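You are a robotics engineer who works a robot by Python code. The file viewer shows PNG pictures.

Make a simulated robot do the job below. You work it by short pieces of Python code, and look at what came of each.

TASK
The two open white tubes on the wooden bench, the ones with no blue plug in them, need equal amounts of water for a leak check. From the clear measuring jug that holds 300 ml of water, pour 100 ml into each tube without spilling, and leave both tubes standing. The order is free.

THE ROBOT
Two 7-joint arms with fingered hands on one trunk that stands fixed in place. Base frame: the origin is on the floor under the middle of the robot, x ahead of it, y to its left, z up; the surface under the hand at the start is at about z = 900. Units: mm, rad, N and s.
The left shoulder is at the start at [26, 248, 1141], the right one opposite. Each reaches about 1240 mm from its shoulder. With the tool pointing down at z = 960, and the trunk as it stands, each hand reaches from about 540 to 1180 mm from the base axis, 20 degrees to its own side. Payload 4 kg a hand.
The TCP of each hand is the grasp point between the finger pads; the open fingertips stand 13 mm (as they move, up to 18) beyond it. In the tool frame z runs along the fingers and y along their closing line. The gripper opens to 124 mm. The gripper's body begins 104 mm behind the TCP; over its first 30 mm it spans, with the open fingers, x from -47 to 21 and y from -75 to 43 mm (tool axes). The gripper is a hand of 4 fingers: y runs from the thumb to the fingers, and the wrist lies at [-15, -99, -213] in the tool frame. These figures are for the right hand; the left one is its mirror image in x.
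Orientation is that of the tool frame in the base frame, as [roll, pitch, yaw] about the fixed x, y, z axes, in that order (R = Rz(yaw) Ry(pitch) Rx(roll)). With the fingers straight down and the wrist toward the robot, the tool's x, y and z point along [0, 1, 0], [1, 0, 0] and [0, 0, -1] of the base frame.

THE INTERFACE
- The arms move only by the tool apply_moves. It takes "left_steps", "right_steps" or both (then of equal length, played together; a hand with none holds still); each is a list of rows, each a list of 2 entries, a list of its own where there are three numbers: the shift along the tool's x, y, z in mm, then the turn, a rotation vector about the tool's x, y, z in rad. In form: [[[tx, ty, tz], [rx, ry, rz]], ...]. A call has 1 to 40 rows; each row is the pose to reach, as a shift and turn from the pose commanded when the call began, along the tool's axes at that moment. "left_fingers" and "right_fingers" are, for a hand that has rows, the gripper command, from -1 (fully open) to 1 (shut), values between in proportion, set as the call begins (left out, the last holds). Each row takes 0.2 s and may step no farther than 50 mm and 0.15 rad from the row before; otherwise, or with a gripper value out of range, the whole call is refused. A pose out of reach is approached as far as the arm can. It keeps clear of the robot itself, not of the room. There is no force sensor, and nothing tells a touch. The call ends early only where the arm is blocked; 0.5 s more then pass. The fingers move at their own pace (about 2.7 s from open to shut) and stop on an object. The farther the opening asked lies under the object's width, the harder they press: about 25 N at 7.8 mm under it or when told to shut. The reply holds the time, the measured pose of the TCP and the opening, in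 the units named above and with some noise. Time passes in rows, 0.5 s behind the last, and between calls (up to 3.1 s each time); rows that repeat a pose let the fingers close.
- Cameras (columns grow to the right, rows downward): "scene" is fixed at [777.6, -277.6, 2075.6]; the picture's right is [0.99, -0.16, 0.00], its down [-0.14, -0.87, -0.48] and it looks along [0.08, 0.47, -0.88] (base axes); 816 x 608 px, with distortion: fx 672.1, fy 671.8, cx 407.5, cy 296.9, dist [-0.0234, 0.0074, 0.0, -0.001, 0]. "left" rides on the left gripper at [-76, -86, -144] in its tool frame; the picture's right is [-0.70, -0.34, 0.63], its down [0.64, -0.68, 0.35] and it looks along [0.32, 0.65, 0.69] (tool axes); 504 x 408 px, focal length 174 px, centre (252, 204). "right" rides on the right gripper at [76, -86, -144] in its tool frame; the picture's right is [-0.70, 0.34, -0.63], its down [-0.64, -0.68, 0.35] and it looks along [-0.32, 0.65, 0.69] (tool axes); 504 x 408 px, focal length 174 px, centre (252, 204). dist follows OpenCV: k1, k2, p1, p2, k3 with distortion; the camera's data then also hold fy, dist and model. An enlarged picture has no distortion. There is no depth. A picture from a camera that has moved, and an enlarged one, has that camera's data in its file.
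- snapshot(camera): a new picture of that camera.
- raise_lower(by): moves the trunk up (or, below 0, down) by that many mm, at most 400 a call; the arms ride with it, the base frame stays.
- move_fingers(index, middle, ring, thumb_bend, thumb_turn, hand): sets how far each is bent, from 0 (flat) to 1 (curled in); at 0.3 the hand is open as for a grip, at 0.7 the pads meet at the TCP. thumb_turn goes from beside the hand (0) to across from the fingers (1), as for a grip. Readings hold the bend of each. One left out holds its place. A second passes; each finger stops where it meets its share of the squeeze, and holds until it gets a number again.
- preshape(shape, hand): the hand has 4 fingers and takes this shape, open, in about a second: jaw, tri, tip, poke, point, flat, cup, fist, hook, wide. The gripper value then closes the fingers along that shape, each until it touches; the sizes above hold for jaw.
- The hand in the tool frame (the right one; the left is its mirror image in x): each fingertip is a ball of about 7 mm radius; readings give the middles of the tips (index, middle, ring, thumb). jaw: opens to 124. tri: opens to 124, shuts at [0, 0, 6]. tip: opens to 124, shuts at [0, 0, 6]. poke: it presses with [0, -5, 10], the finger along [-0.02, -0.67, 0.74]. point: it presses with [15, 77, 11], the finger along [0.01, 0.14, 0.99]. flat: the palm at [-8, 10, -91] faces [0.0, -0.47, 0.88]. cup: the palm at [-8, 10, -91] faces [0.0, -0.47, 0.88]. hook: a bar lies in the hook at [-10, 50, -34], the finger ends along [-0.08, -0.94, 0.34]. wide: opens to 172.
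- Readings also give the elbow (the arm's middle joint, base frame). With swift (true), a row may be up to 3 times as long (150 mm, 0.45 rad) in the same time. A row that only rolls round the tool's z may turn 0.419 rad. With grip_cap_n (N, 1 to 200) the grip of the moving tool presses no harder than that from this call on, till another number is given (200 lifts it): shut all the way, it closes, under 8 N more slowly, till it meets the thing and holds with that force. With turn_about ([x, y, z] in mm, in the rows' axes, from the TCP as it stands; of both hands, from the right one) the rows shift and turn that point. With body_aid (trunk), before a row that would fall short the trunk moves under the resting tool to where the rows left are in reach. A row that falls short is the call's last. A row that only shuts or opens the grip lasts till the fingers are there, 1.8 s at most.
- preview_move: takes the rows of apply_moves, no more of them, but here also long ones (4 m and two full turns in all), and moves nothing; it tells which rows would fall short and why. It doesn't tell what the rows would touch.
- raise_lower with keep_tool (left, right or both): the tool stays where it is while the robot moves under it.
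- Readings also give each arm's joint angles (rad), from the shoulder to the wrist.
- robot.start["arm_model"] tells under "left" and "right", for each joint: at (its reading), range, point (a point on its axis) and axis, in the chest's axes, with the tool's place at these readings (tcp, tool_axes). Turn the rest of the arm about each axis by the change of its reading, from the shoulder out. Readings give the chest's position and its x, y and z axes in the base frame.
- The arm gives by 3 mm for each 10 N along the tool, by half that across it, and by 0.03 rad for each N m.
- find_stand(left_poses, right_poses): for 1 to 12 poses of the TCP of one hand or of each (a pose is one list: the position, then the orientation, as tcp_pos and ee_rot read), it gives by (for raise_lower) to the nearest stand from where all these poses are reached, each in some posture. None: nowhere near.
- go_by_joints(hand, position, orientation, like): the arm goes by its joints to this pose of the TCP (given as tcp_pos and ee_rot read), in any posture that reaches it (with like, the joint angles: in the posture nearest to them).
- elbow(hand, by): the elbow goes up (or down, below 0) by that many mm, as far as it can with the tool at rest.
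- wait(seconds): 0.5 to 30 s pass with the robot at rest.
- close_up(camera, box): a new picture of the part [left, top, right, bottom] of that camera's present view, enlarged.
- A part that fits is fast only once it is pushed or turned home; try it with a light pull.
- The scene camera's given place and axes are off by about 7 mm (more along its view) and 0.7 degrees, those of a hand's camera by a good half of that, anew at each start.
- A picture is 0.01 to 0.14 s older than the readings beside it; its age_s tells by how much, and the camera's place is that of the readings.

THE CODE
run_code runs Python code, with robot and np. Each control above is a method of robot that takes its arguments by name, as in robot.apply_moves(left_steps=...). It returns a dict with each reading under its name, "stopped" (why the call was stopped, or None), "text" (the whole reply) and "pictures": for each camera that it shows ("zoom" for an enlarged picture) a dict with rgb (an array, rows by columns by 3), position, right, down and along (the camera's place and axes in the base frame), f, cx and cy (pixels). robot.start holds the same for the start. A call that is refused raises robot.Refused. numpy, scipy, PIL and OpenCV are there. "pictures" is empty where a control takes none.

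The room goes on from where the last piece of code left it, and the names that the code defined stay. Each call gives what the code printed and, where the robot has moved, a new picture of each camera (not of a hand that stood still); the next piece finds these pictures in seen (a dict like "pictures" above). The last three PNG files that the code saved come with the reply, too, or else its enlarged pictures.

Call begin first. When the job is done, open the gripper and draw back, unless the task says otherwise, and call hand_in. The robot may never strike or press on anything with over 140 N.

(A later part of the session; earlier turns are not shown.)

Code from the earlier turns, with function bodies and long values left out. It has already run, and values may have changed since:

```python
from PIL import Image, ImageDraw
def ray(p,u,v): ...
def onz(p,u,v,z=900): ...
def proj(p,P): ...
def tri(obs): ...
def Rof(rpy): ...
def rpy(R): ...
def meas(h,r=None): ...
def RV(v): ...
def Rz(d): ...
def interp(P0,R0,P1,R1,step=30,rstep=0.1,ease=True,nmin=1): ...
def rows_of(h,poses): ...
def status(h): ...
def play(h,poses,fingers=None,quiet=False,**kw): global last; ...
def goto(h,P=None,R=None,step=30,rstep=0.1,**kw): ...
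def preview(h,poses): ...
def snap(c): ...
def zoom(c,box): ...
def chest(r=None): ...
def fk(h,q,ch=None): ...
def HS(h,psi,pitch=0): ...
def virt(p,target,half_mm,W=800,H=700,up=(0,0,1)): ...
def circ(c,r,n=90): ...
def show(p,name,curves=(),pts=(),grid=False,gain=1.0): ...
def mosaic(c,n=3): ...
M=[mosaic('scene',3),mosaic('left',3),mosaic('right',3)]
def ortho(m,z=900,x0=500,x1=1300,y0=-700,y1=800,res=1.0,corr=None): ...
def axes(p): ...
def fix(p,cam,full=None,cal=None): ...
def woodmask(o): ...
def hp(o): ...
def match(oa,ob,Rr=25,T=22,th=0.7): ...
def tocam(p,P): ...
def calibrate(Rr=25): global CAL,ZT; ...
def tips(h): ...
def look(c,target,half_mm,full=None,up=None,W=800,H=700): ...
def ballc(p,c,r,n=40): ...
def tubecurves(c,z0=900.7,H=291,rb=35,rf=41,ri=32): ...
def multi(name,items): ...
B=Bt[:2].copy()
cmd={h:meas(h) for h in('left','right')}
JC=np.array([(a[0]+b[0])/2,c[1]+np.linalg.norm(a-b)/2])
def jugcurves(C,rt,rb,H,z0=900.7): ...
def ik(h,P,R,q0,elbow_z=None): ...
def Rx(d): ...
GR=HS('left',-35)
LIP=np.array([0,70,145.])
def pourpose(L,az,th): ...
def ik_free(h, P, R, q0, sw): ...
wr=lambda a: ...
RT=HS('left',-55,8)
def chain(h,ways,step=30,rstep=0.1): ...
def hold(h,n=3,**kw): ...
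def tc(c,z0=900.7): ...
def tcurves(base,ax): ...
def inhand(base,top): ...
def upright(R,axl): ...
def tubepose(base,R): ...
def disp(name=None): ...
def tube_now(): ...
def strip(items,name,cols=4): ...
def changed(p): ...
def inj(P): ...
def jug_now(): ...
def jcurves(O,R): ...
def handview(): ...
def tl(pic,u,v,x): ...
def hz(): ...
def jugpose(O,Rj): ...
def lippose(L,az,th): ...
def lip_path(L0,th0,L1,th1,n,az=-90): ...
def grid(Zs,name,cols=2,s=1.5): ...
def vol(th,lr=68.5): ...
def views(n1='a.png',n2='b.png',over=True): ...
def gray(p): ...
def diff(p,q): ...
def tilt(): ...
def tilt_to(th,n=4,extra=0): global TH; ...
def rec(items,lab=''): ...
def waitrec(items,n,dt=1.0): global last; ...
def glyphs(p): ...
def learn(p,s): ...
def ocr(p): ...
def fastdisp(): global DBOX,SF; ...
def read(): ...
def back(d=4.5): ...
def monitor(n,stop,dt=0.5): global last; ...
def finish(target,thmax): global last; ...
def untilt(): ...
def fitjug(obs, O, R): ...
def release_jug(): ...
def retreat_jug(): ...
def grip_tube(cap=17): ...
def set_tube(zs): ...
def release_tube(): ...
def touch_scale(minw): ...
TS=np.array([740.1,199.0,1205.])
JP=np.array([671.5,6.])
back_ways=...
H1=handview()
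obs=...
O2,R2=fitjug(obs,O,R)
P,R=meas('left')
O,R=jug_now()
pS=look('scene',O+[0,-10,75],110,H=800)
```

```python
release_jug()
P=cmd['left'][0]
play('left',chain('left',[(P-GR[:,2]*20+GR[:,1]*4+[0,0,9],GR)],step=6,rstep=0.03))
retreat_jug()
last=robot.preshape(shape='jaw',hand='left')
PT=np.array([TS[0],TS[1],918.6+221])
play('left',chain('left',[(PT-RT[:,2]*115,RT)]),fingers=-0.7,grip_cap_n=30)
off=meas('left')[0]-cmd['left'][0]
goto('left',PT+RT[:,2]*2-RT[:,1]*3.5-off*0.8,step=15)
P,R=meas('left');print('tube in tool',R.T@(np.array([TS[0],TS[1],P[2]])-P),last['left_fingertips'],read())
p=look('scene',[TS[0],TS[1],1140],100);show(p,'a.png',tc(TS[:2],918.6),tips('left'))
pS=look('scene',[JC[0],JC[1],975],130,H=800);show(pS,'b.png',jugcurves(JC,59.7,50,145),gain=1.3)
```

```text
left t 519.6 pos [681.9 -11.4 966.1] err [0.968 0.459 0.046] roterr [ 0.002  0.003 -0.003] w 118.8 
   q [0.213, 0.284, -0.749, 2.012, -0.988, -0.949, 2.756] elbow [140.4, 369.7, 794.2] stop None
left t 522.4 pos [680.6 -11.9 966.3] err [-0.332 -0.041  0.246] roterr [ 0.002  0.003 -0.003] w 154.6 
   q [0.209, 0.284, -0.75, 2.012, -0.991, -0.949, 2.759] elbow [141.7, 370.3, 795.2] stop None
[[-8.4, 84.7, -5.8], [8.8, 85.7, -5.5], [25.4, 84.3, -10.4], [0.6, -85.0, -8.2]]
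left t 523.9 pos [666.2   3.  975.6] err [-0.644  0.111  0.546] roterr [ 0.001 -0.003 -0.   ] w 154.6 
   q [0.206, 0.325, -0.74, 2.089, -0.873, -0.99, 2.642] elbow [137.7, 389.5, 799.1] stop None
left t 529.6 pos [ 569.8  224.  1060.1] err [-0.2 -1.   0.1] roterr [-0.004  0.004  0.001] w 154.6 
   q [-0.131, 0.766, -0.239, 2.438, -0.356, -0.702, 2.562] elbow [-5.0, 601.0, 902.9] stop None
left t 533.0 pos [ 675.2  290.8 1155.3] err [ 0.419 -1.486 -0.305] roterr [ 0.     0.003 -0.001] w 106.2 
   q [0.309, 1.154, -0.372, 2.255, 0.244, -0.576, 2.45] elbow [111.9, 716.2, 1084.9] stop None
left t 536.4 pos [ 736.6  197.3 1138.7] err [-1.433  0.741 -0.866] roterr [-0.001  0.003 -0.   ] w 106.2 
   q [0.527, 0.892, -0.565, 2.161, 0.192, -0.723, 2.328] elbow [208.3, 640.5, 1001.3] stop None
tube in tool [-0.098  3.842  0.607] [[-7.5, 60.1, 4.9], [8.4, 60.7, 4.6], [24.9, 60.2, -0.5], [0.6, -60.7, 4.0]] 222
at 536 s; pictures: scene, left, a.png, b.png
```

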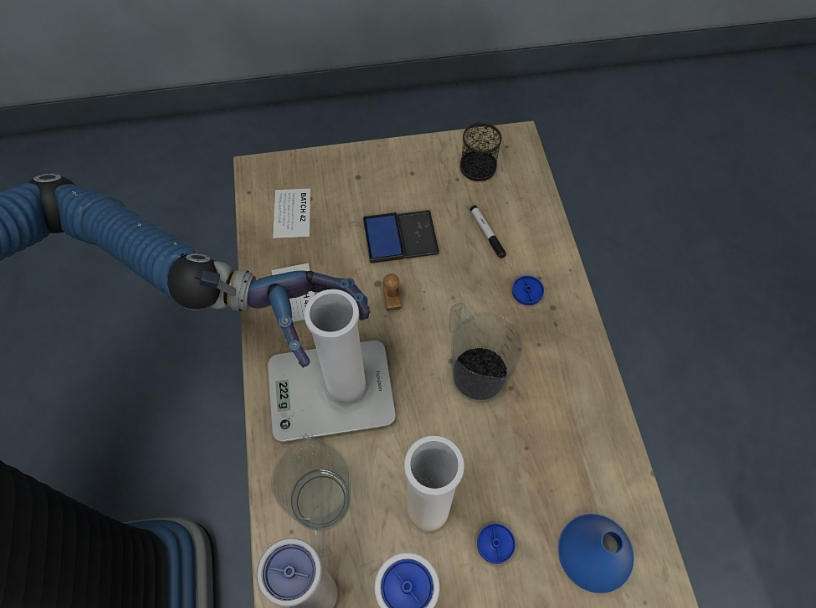

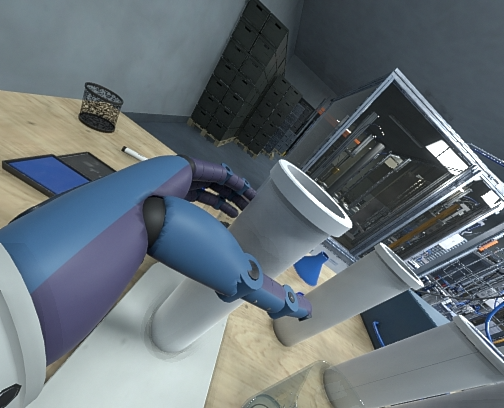

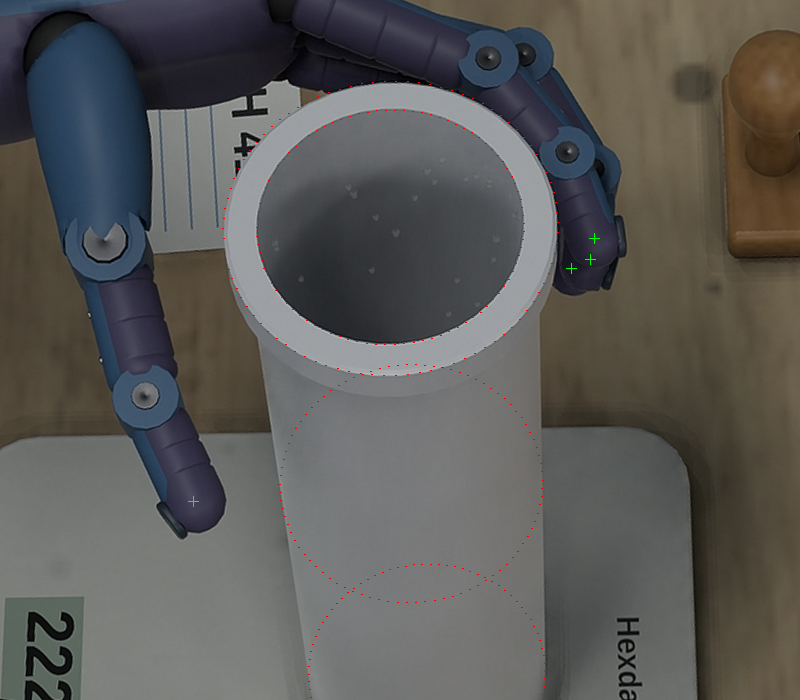

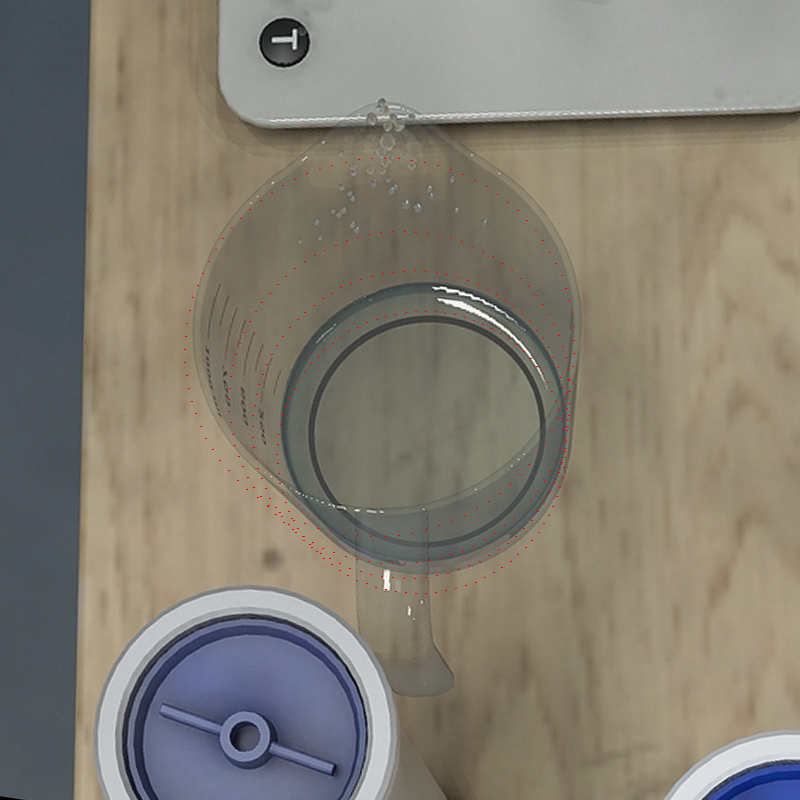

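```python
grip_tube(17)
G0=meas('left')
goto('left',cmd['left'][0]+[0,0,25],step=6);hold('left',3);print(last['left_fingertips'],read())
bl=G0[1].T@(np.array([TS[0],TS[1],918.6])-G0[0]);al=G0[1].T@np.array([0,0,1.])
b,a=tube_now();print(b,a)
ps=look('scene',b+[0,0,150],120,H=900);show(ps,'a.png',tcurves(b,a))
```

```text
left t 541.4 pos [ 736.8  197.3 1138.3] err [-1.233  0.741 -1.266] roterr [ 0.     0.002 -0.001] w 80.7 
   q [0.527, 0.892, -0.565, 2.159, 0.19, -0.721, 2.328] elbow [206.8, 641.2, 1008.1] stop None
[[-7.7, 43.3, 4.9], [9.7, 43.3, 5.3], [24.6, 44.7, -0.5], [0.1, -44.7, 5.7]] [0.47, 0.46, 0.47, 0.43, 0.99]
left t 543.3 pos [ 736.4  198.5 1165. ] err [-1.633  1.941  0.434] roterr [-0.001  0.003 -0.   ] w 80.7 
   q [0.578, 0.904, -0.572, 2.171, 0.239, -0.756, 2.321] elbow [221.8, 643.0, 1016.6] stop None
left t 544.1 pos [ 736.3  198.4 1164.9] err [-1.733  1.841  0.334] roterr [-0.001  0.003 -0.   ] w 80.6 
   q [0.578, 0.904, -0.572, 2.171, 0.237, -0.754, 2.321] elbow [221.8, 643.0, 1016.6] stop None
[[-7.7, 43.3, 4.9], [9.7, 43.3, 5.3], [24.6, 44.7, -0.5], [0.0, -45.2, 6.5]] 0
[739.299 199.887 945.194] [0.001 0.001 1.   ]
at 544 s; pictures: scene, left, a.png
```

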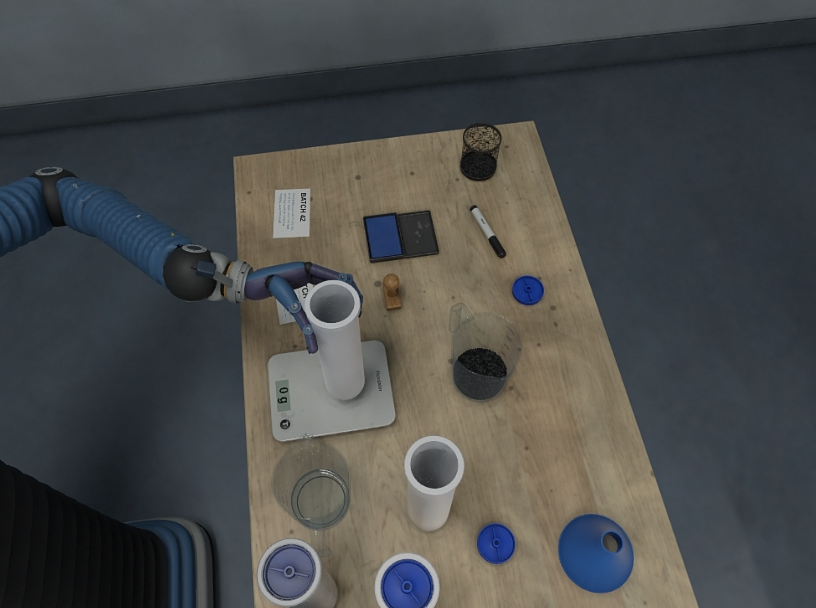

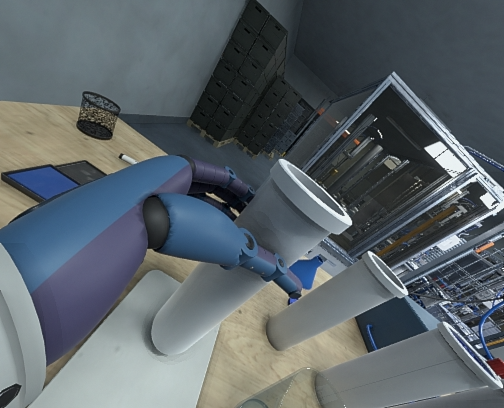

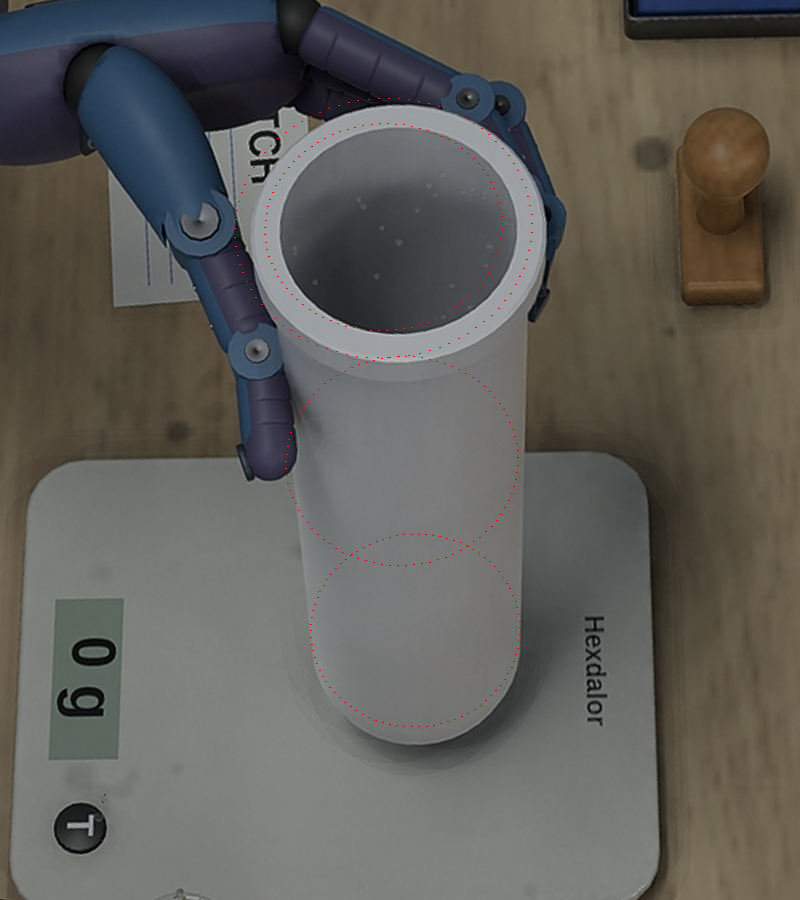

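```python
top=onz(ps,398,230,b[2]+286.5)
bl,al=inhand(b+[-0.5,-3.5,0],top);RU=upright(cmd['left'][1],al);RU2=Rz(8)@RU
ways=[tubepose([745,200,1095],RU),tubepose([1168,167,1095],RU2),tubepose([*B,912],RU2)]
r=robot.preview_move(left_steps=rows_of('left',ways));print(r['text'])
if 'every row' in r['text']:
    for w in ways: play('left',chain('left',[w],step=18))
    b,a=tube_now();print(b,a)
    ps=look('scene',b+[0,0,150],150,H=800);show(ps,'a.png',tcurves(b,a))
    pl=look('left',b+[0,0,170],200,H=900);show(pl,'b.png',tcurves(b,a))
```

```text
every row is in reach
left fingertips at the last pose, as now bent (base frame): [[1205.0, 188.0, 1140.0], [1204.0, 191.0, 1123.0], [1199.0, 196.0, 1108.0], [1141.0, 128.0, 1130.0]]
left t 547.0 pos [ 739.4  200.3 1316.5] err [0.639 0.125 1.859] roterr [0.    0.004 0.001] w 80.1 
   q [0.86, 0.923, -0.578, 2.185, 0.49, -0.927, 2.244] elbow [277.5, 647.5, 1091.7] stop None
left t 555.3 pos [1162.7  166.  1315. ] err [ 0.903 -0.305  0.359] roterr [-0.001  0.008 -0.004] w 79.4 
   q [1.325, 0.342, -0.799, 0.932, 0.51, -0.503, 1.878] elbow [498.7, 397.8, 1185.4] stop None
left t 558.9 pos [1170.4  162.5 1132.5] err [ 1.059 -1.001  0.859] roterr [-0.002  0.006 -0.005] w 79.3 
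   q [1.143, 0.29, -0.749, 0.84, 0.339, -0.297, 1.932] elbow [480.3, 372.9, 1100.0] stop None
[1175.254  162.697  912.824] [0.006 0.002 1.   ]
at 559 s; pictures: scene, left, a.png, b.png
```

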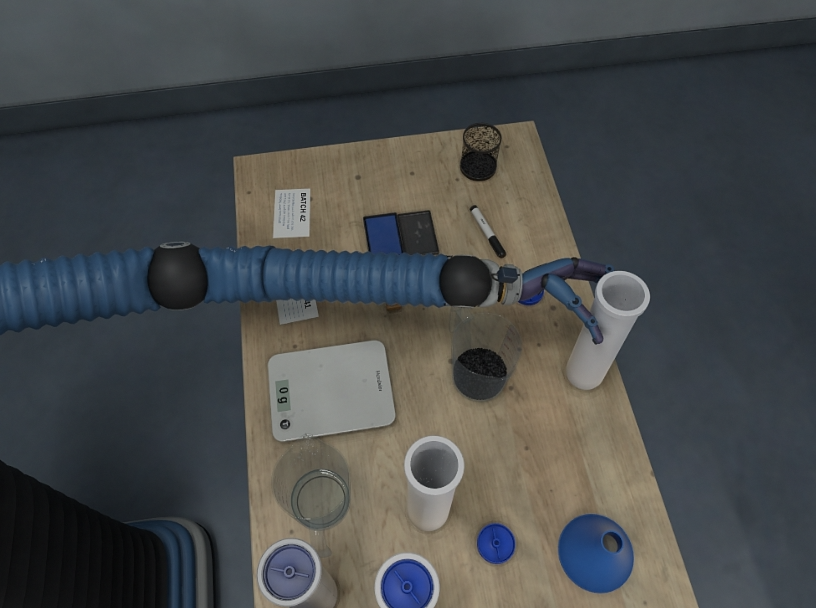

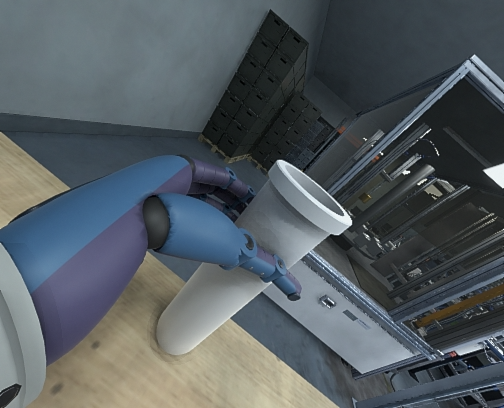

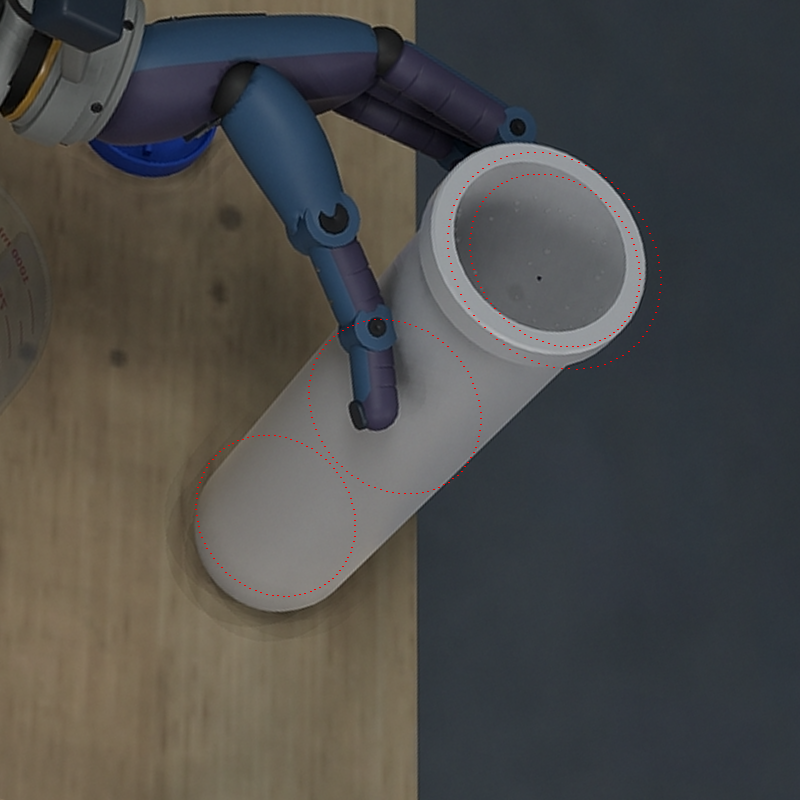

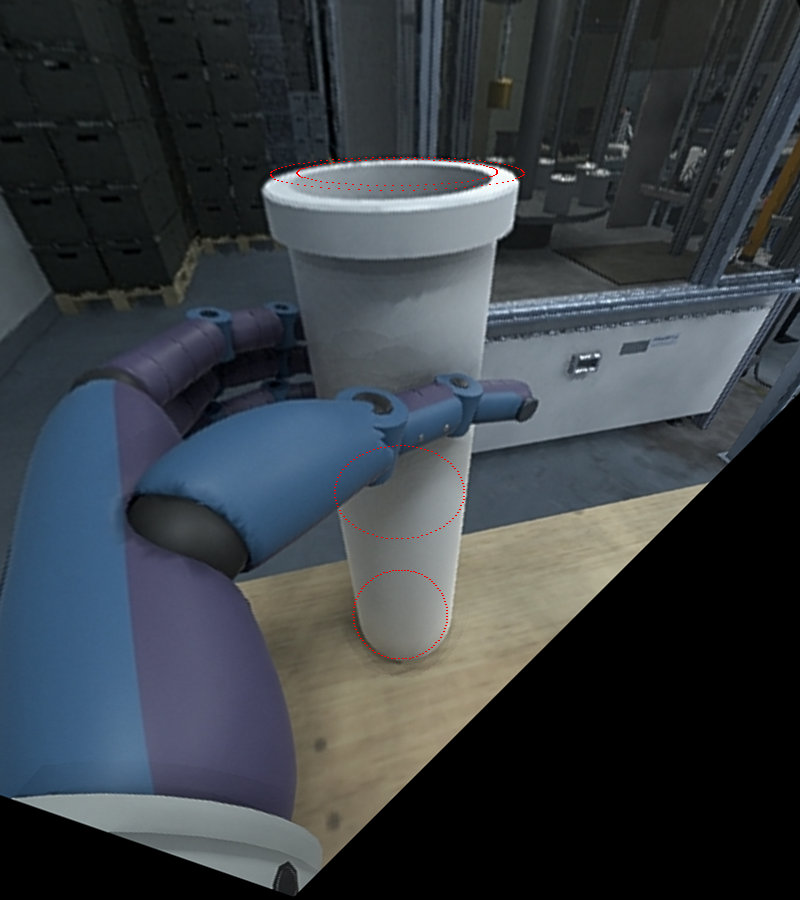

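```python
top=onz(ps,540,246,b[2]+285.8)
bl,al=inhand(b+[-0.3,-4,-0.7],top);RU=upright(cmd['left'][1],al)
play('left',chain('left',[tubepose([*B,909],RU)],step=4,rstep=0.02))
set_tube(900.5)
b,a=tube_now();ps=look('scene',b+[0,0,150],150,H=800);show(ps,'a.png',tcurves(b,a))
```

```text
left t 559.8 pos [1175.2  162.  1131.1] err [1.726 0.954 1.677] roterr [-0.     0.004 -0.004] w 79.3 
   q [1.164, 0.286, -0.78, 0.815, 0.363, -0.307, 1.911] elbow [482.5, 369.7, 1106.9] stop None
(array([1174.963,  163.874,  902.474]), array([ 0.003, -0.001,  1.   ]))
at 563 s; pictures: scene, left, a.png
```

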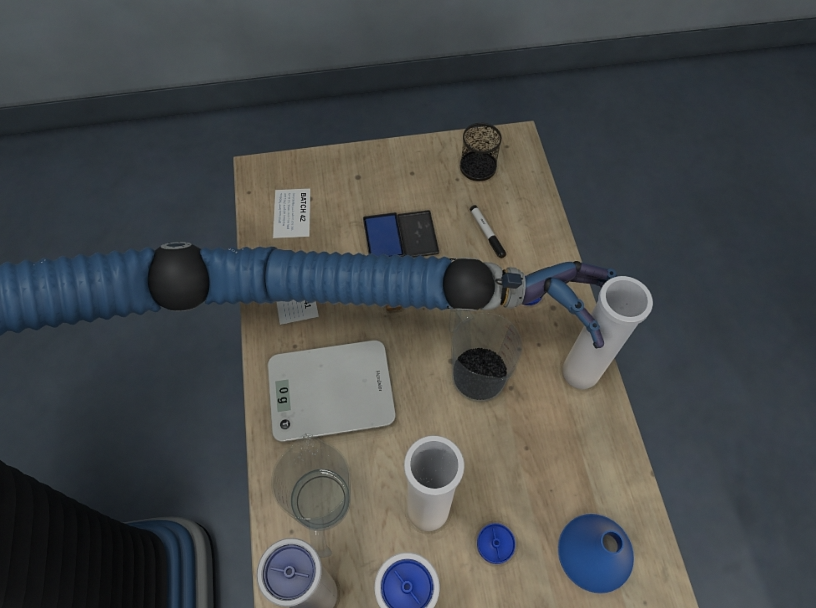

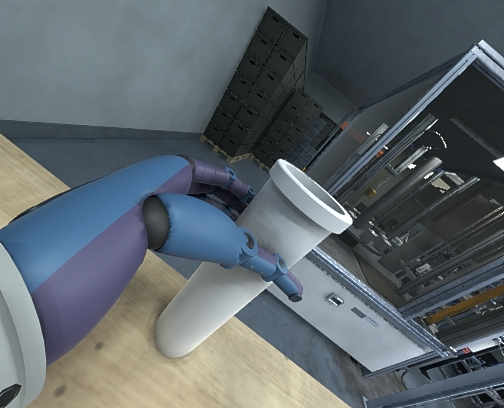

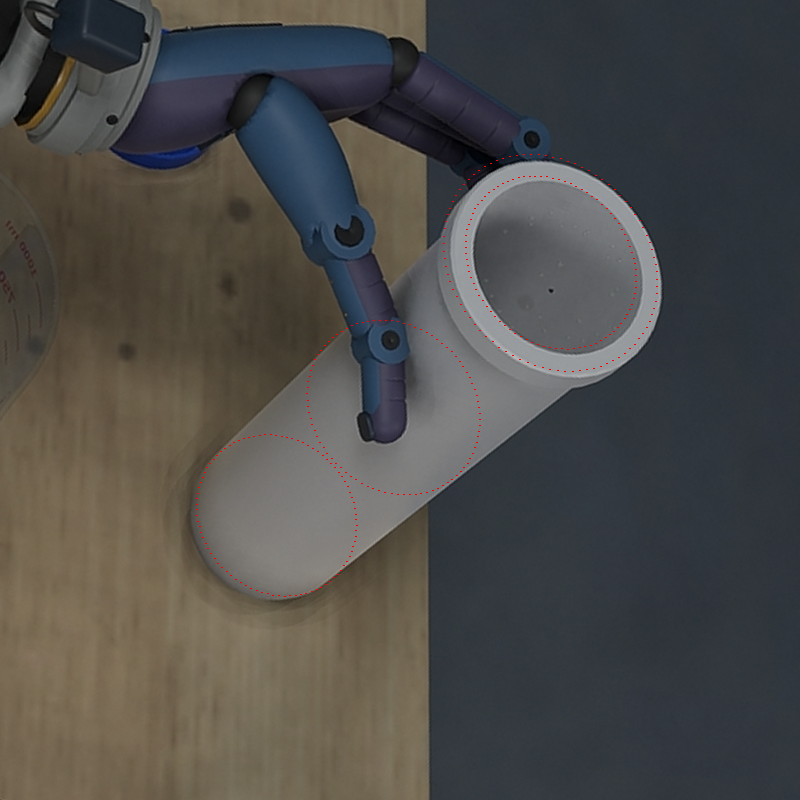

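```python
goto('left',cmd['left'][0]-[0,0,1.8],step=1);hold('left',2,quiet=True);print(tube_now())
release_tube();print(last['left_fingertips'])
last=robot.wait(seconds=1)
Rc=cmd['left'][1];d=np.array([Rc[0,2],Rc[1,2],0]);d/=np.linalg.norm(d)
goto('left',cmd['left'][0]-d*115+[0,0,20],step=15)
ps=look('scene',[*B,1050],150,H=800);show(ps,'a.png',tc(B))
```

```text
left t 563.2 pos [1173.5  162.9 1121. ] err [0.026 1.854 2.815] roterr [-0.     0.004 -0.004] w 78.8 
   q [1.155, 0.283, -0.775, 0.806, 0.358, -0.295, 1.906] elbow [483.3, 370.5, 1107.5] stop None
(array([1174.46 ,  166.045,  900.469]), array([0.004, 0.   , 1.   ]))
left t 568.4 pos [1173.3  161.6 1117.7] err [-0.174  0.554 -0.485] roterr [-0.     0.004 -0.004] w 118.3 
   q [1.154, 0.281, -0.773, 0.805, 0.354, -0.293, 1.908] elbow [483.3, 366.0, 1102.3] stop None
[[-7.9, 65.8, 4.6], [9.1, 65.9, 5.2], [24.9, 66.6, -0.4], [-0.2, -65.2, 1.8]]
left t 572.2 pos [1092.6  245.2 1137.6] err [-2.167  0.309 -0.585] roterr [-0.     0.004 -0.004] w 118.3 
   q [1.026, 0.515, -0.742, 1.183, 0.393, -0.429, 1.957] elbow [424.3, 484.9, 1064.5] stop None
at 572 s; pictures: scene, left, a.png
```

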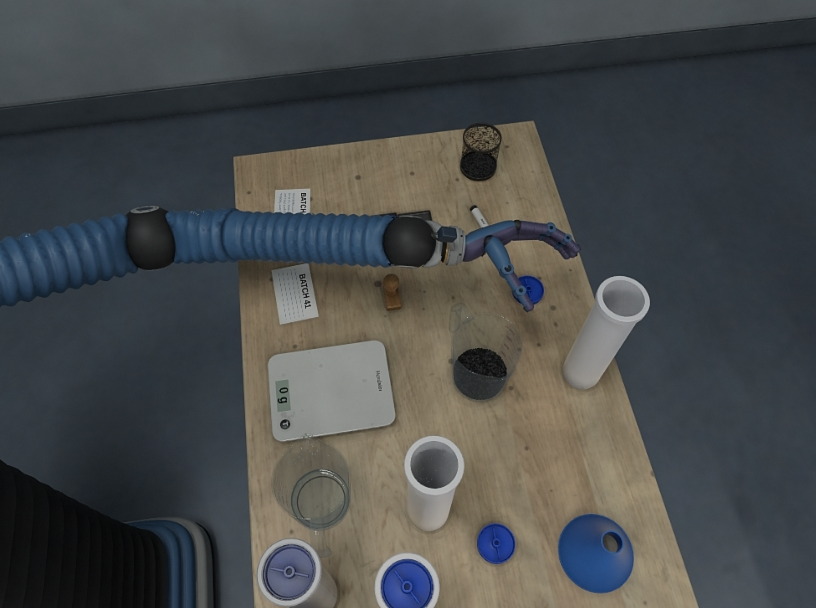

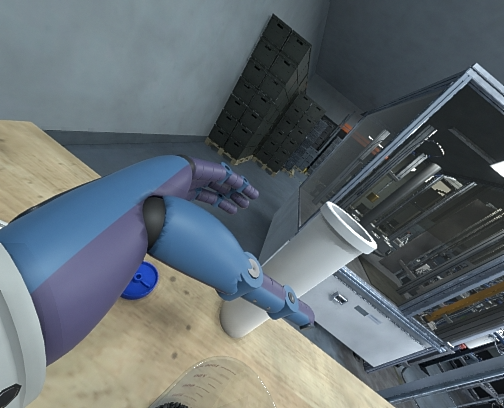

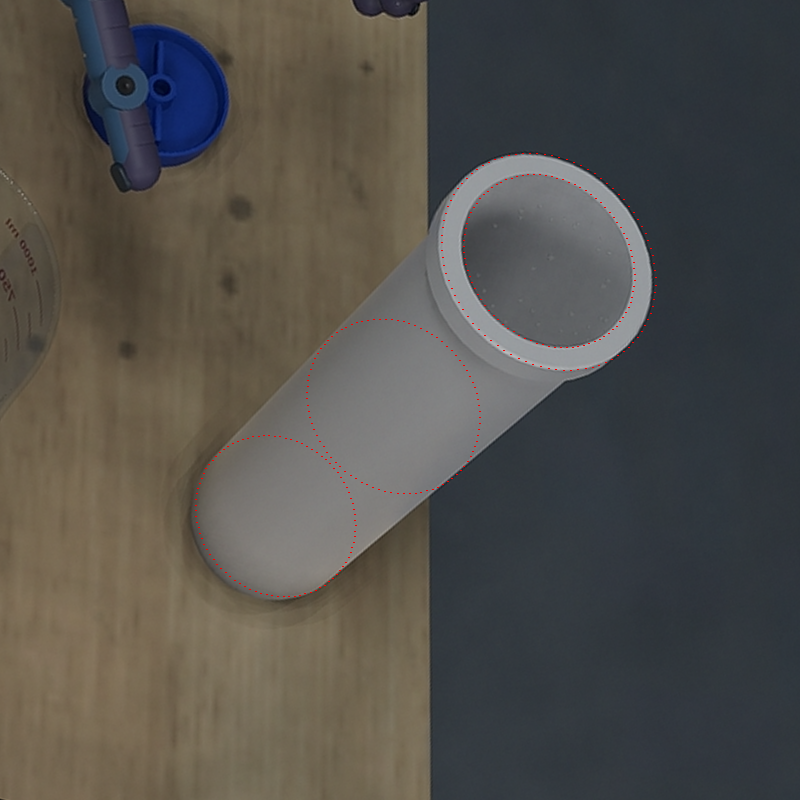

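```python
play('left',chain('left',[([1020,320,1300],cmd['left'][1]),([720,450,1380],HS('left',-55,20))]),fingers=-1)
last=robot.wait(seconds=2)
E=snap('scene')
Image.fromarray(np.hstack([M[0]['full']['rgb'],E['rgb']])).save('a.png')
p=look('scene',[720,120,915],230,H=800);show(p,'b.png',gain=1.3)
```

```text
left t 578.8 pos [ 721.3  451.2 1380.9] err [1.3 1.2 0.9] roterr [-0.004  0.003 -0.003] w 118.1 
   q [1.038, 1.405, -0.649, 1.969, 1.272, -0.714, 1.716] elbow [118.4, 756.6, 1257.5] stop None
at 582 s; pictures: scene, right, left, a.png, b.png
```

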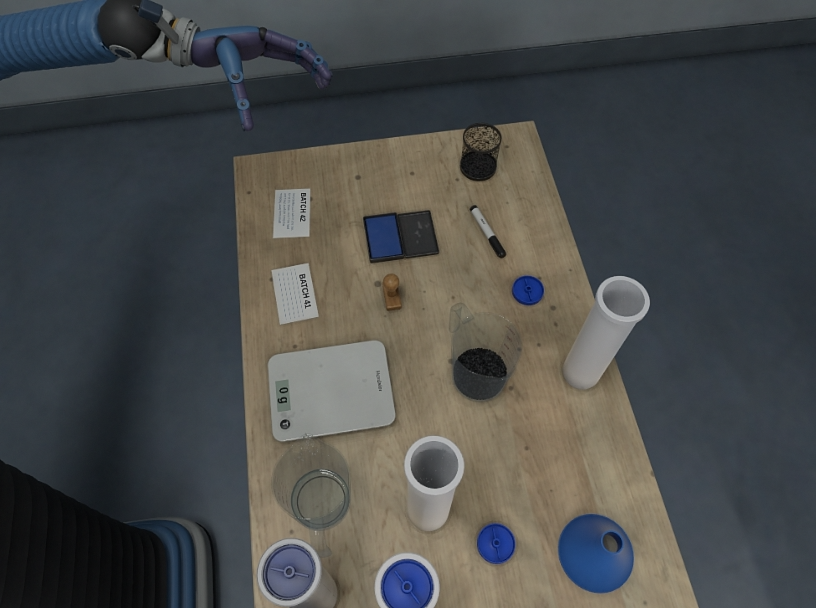

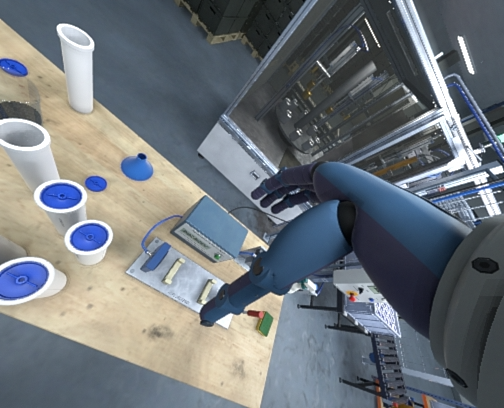

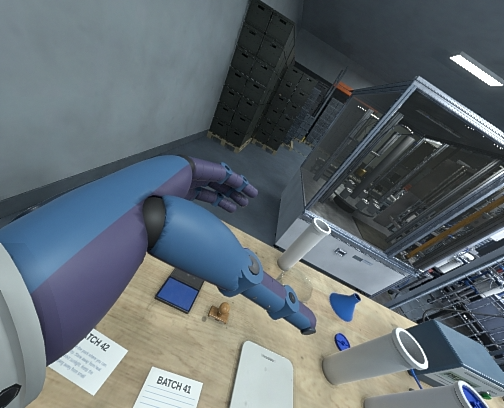

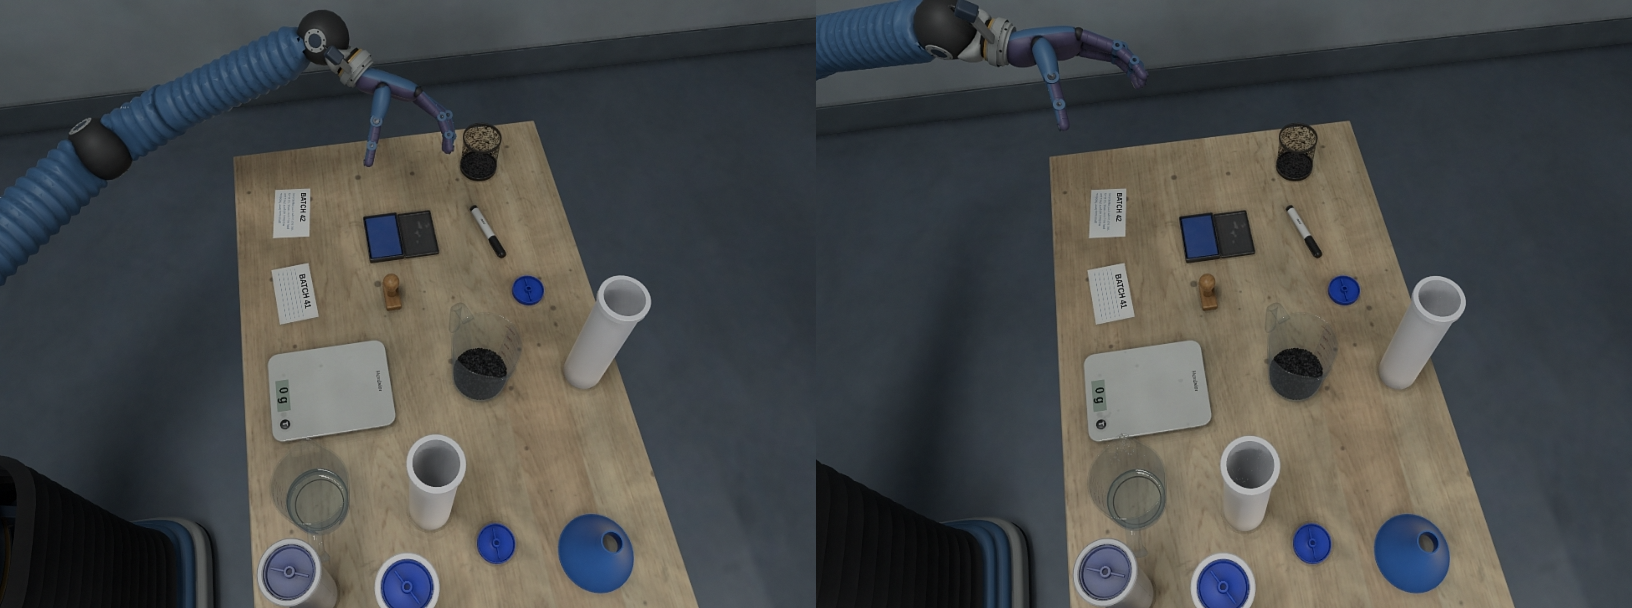

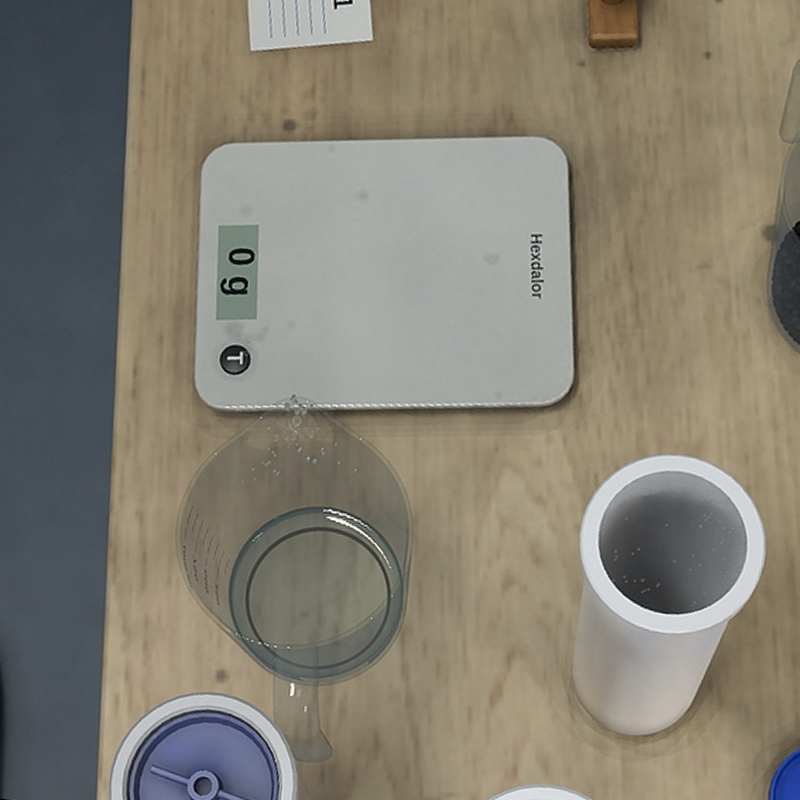

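Request:
hand_in()

```text
Handed in.
```

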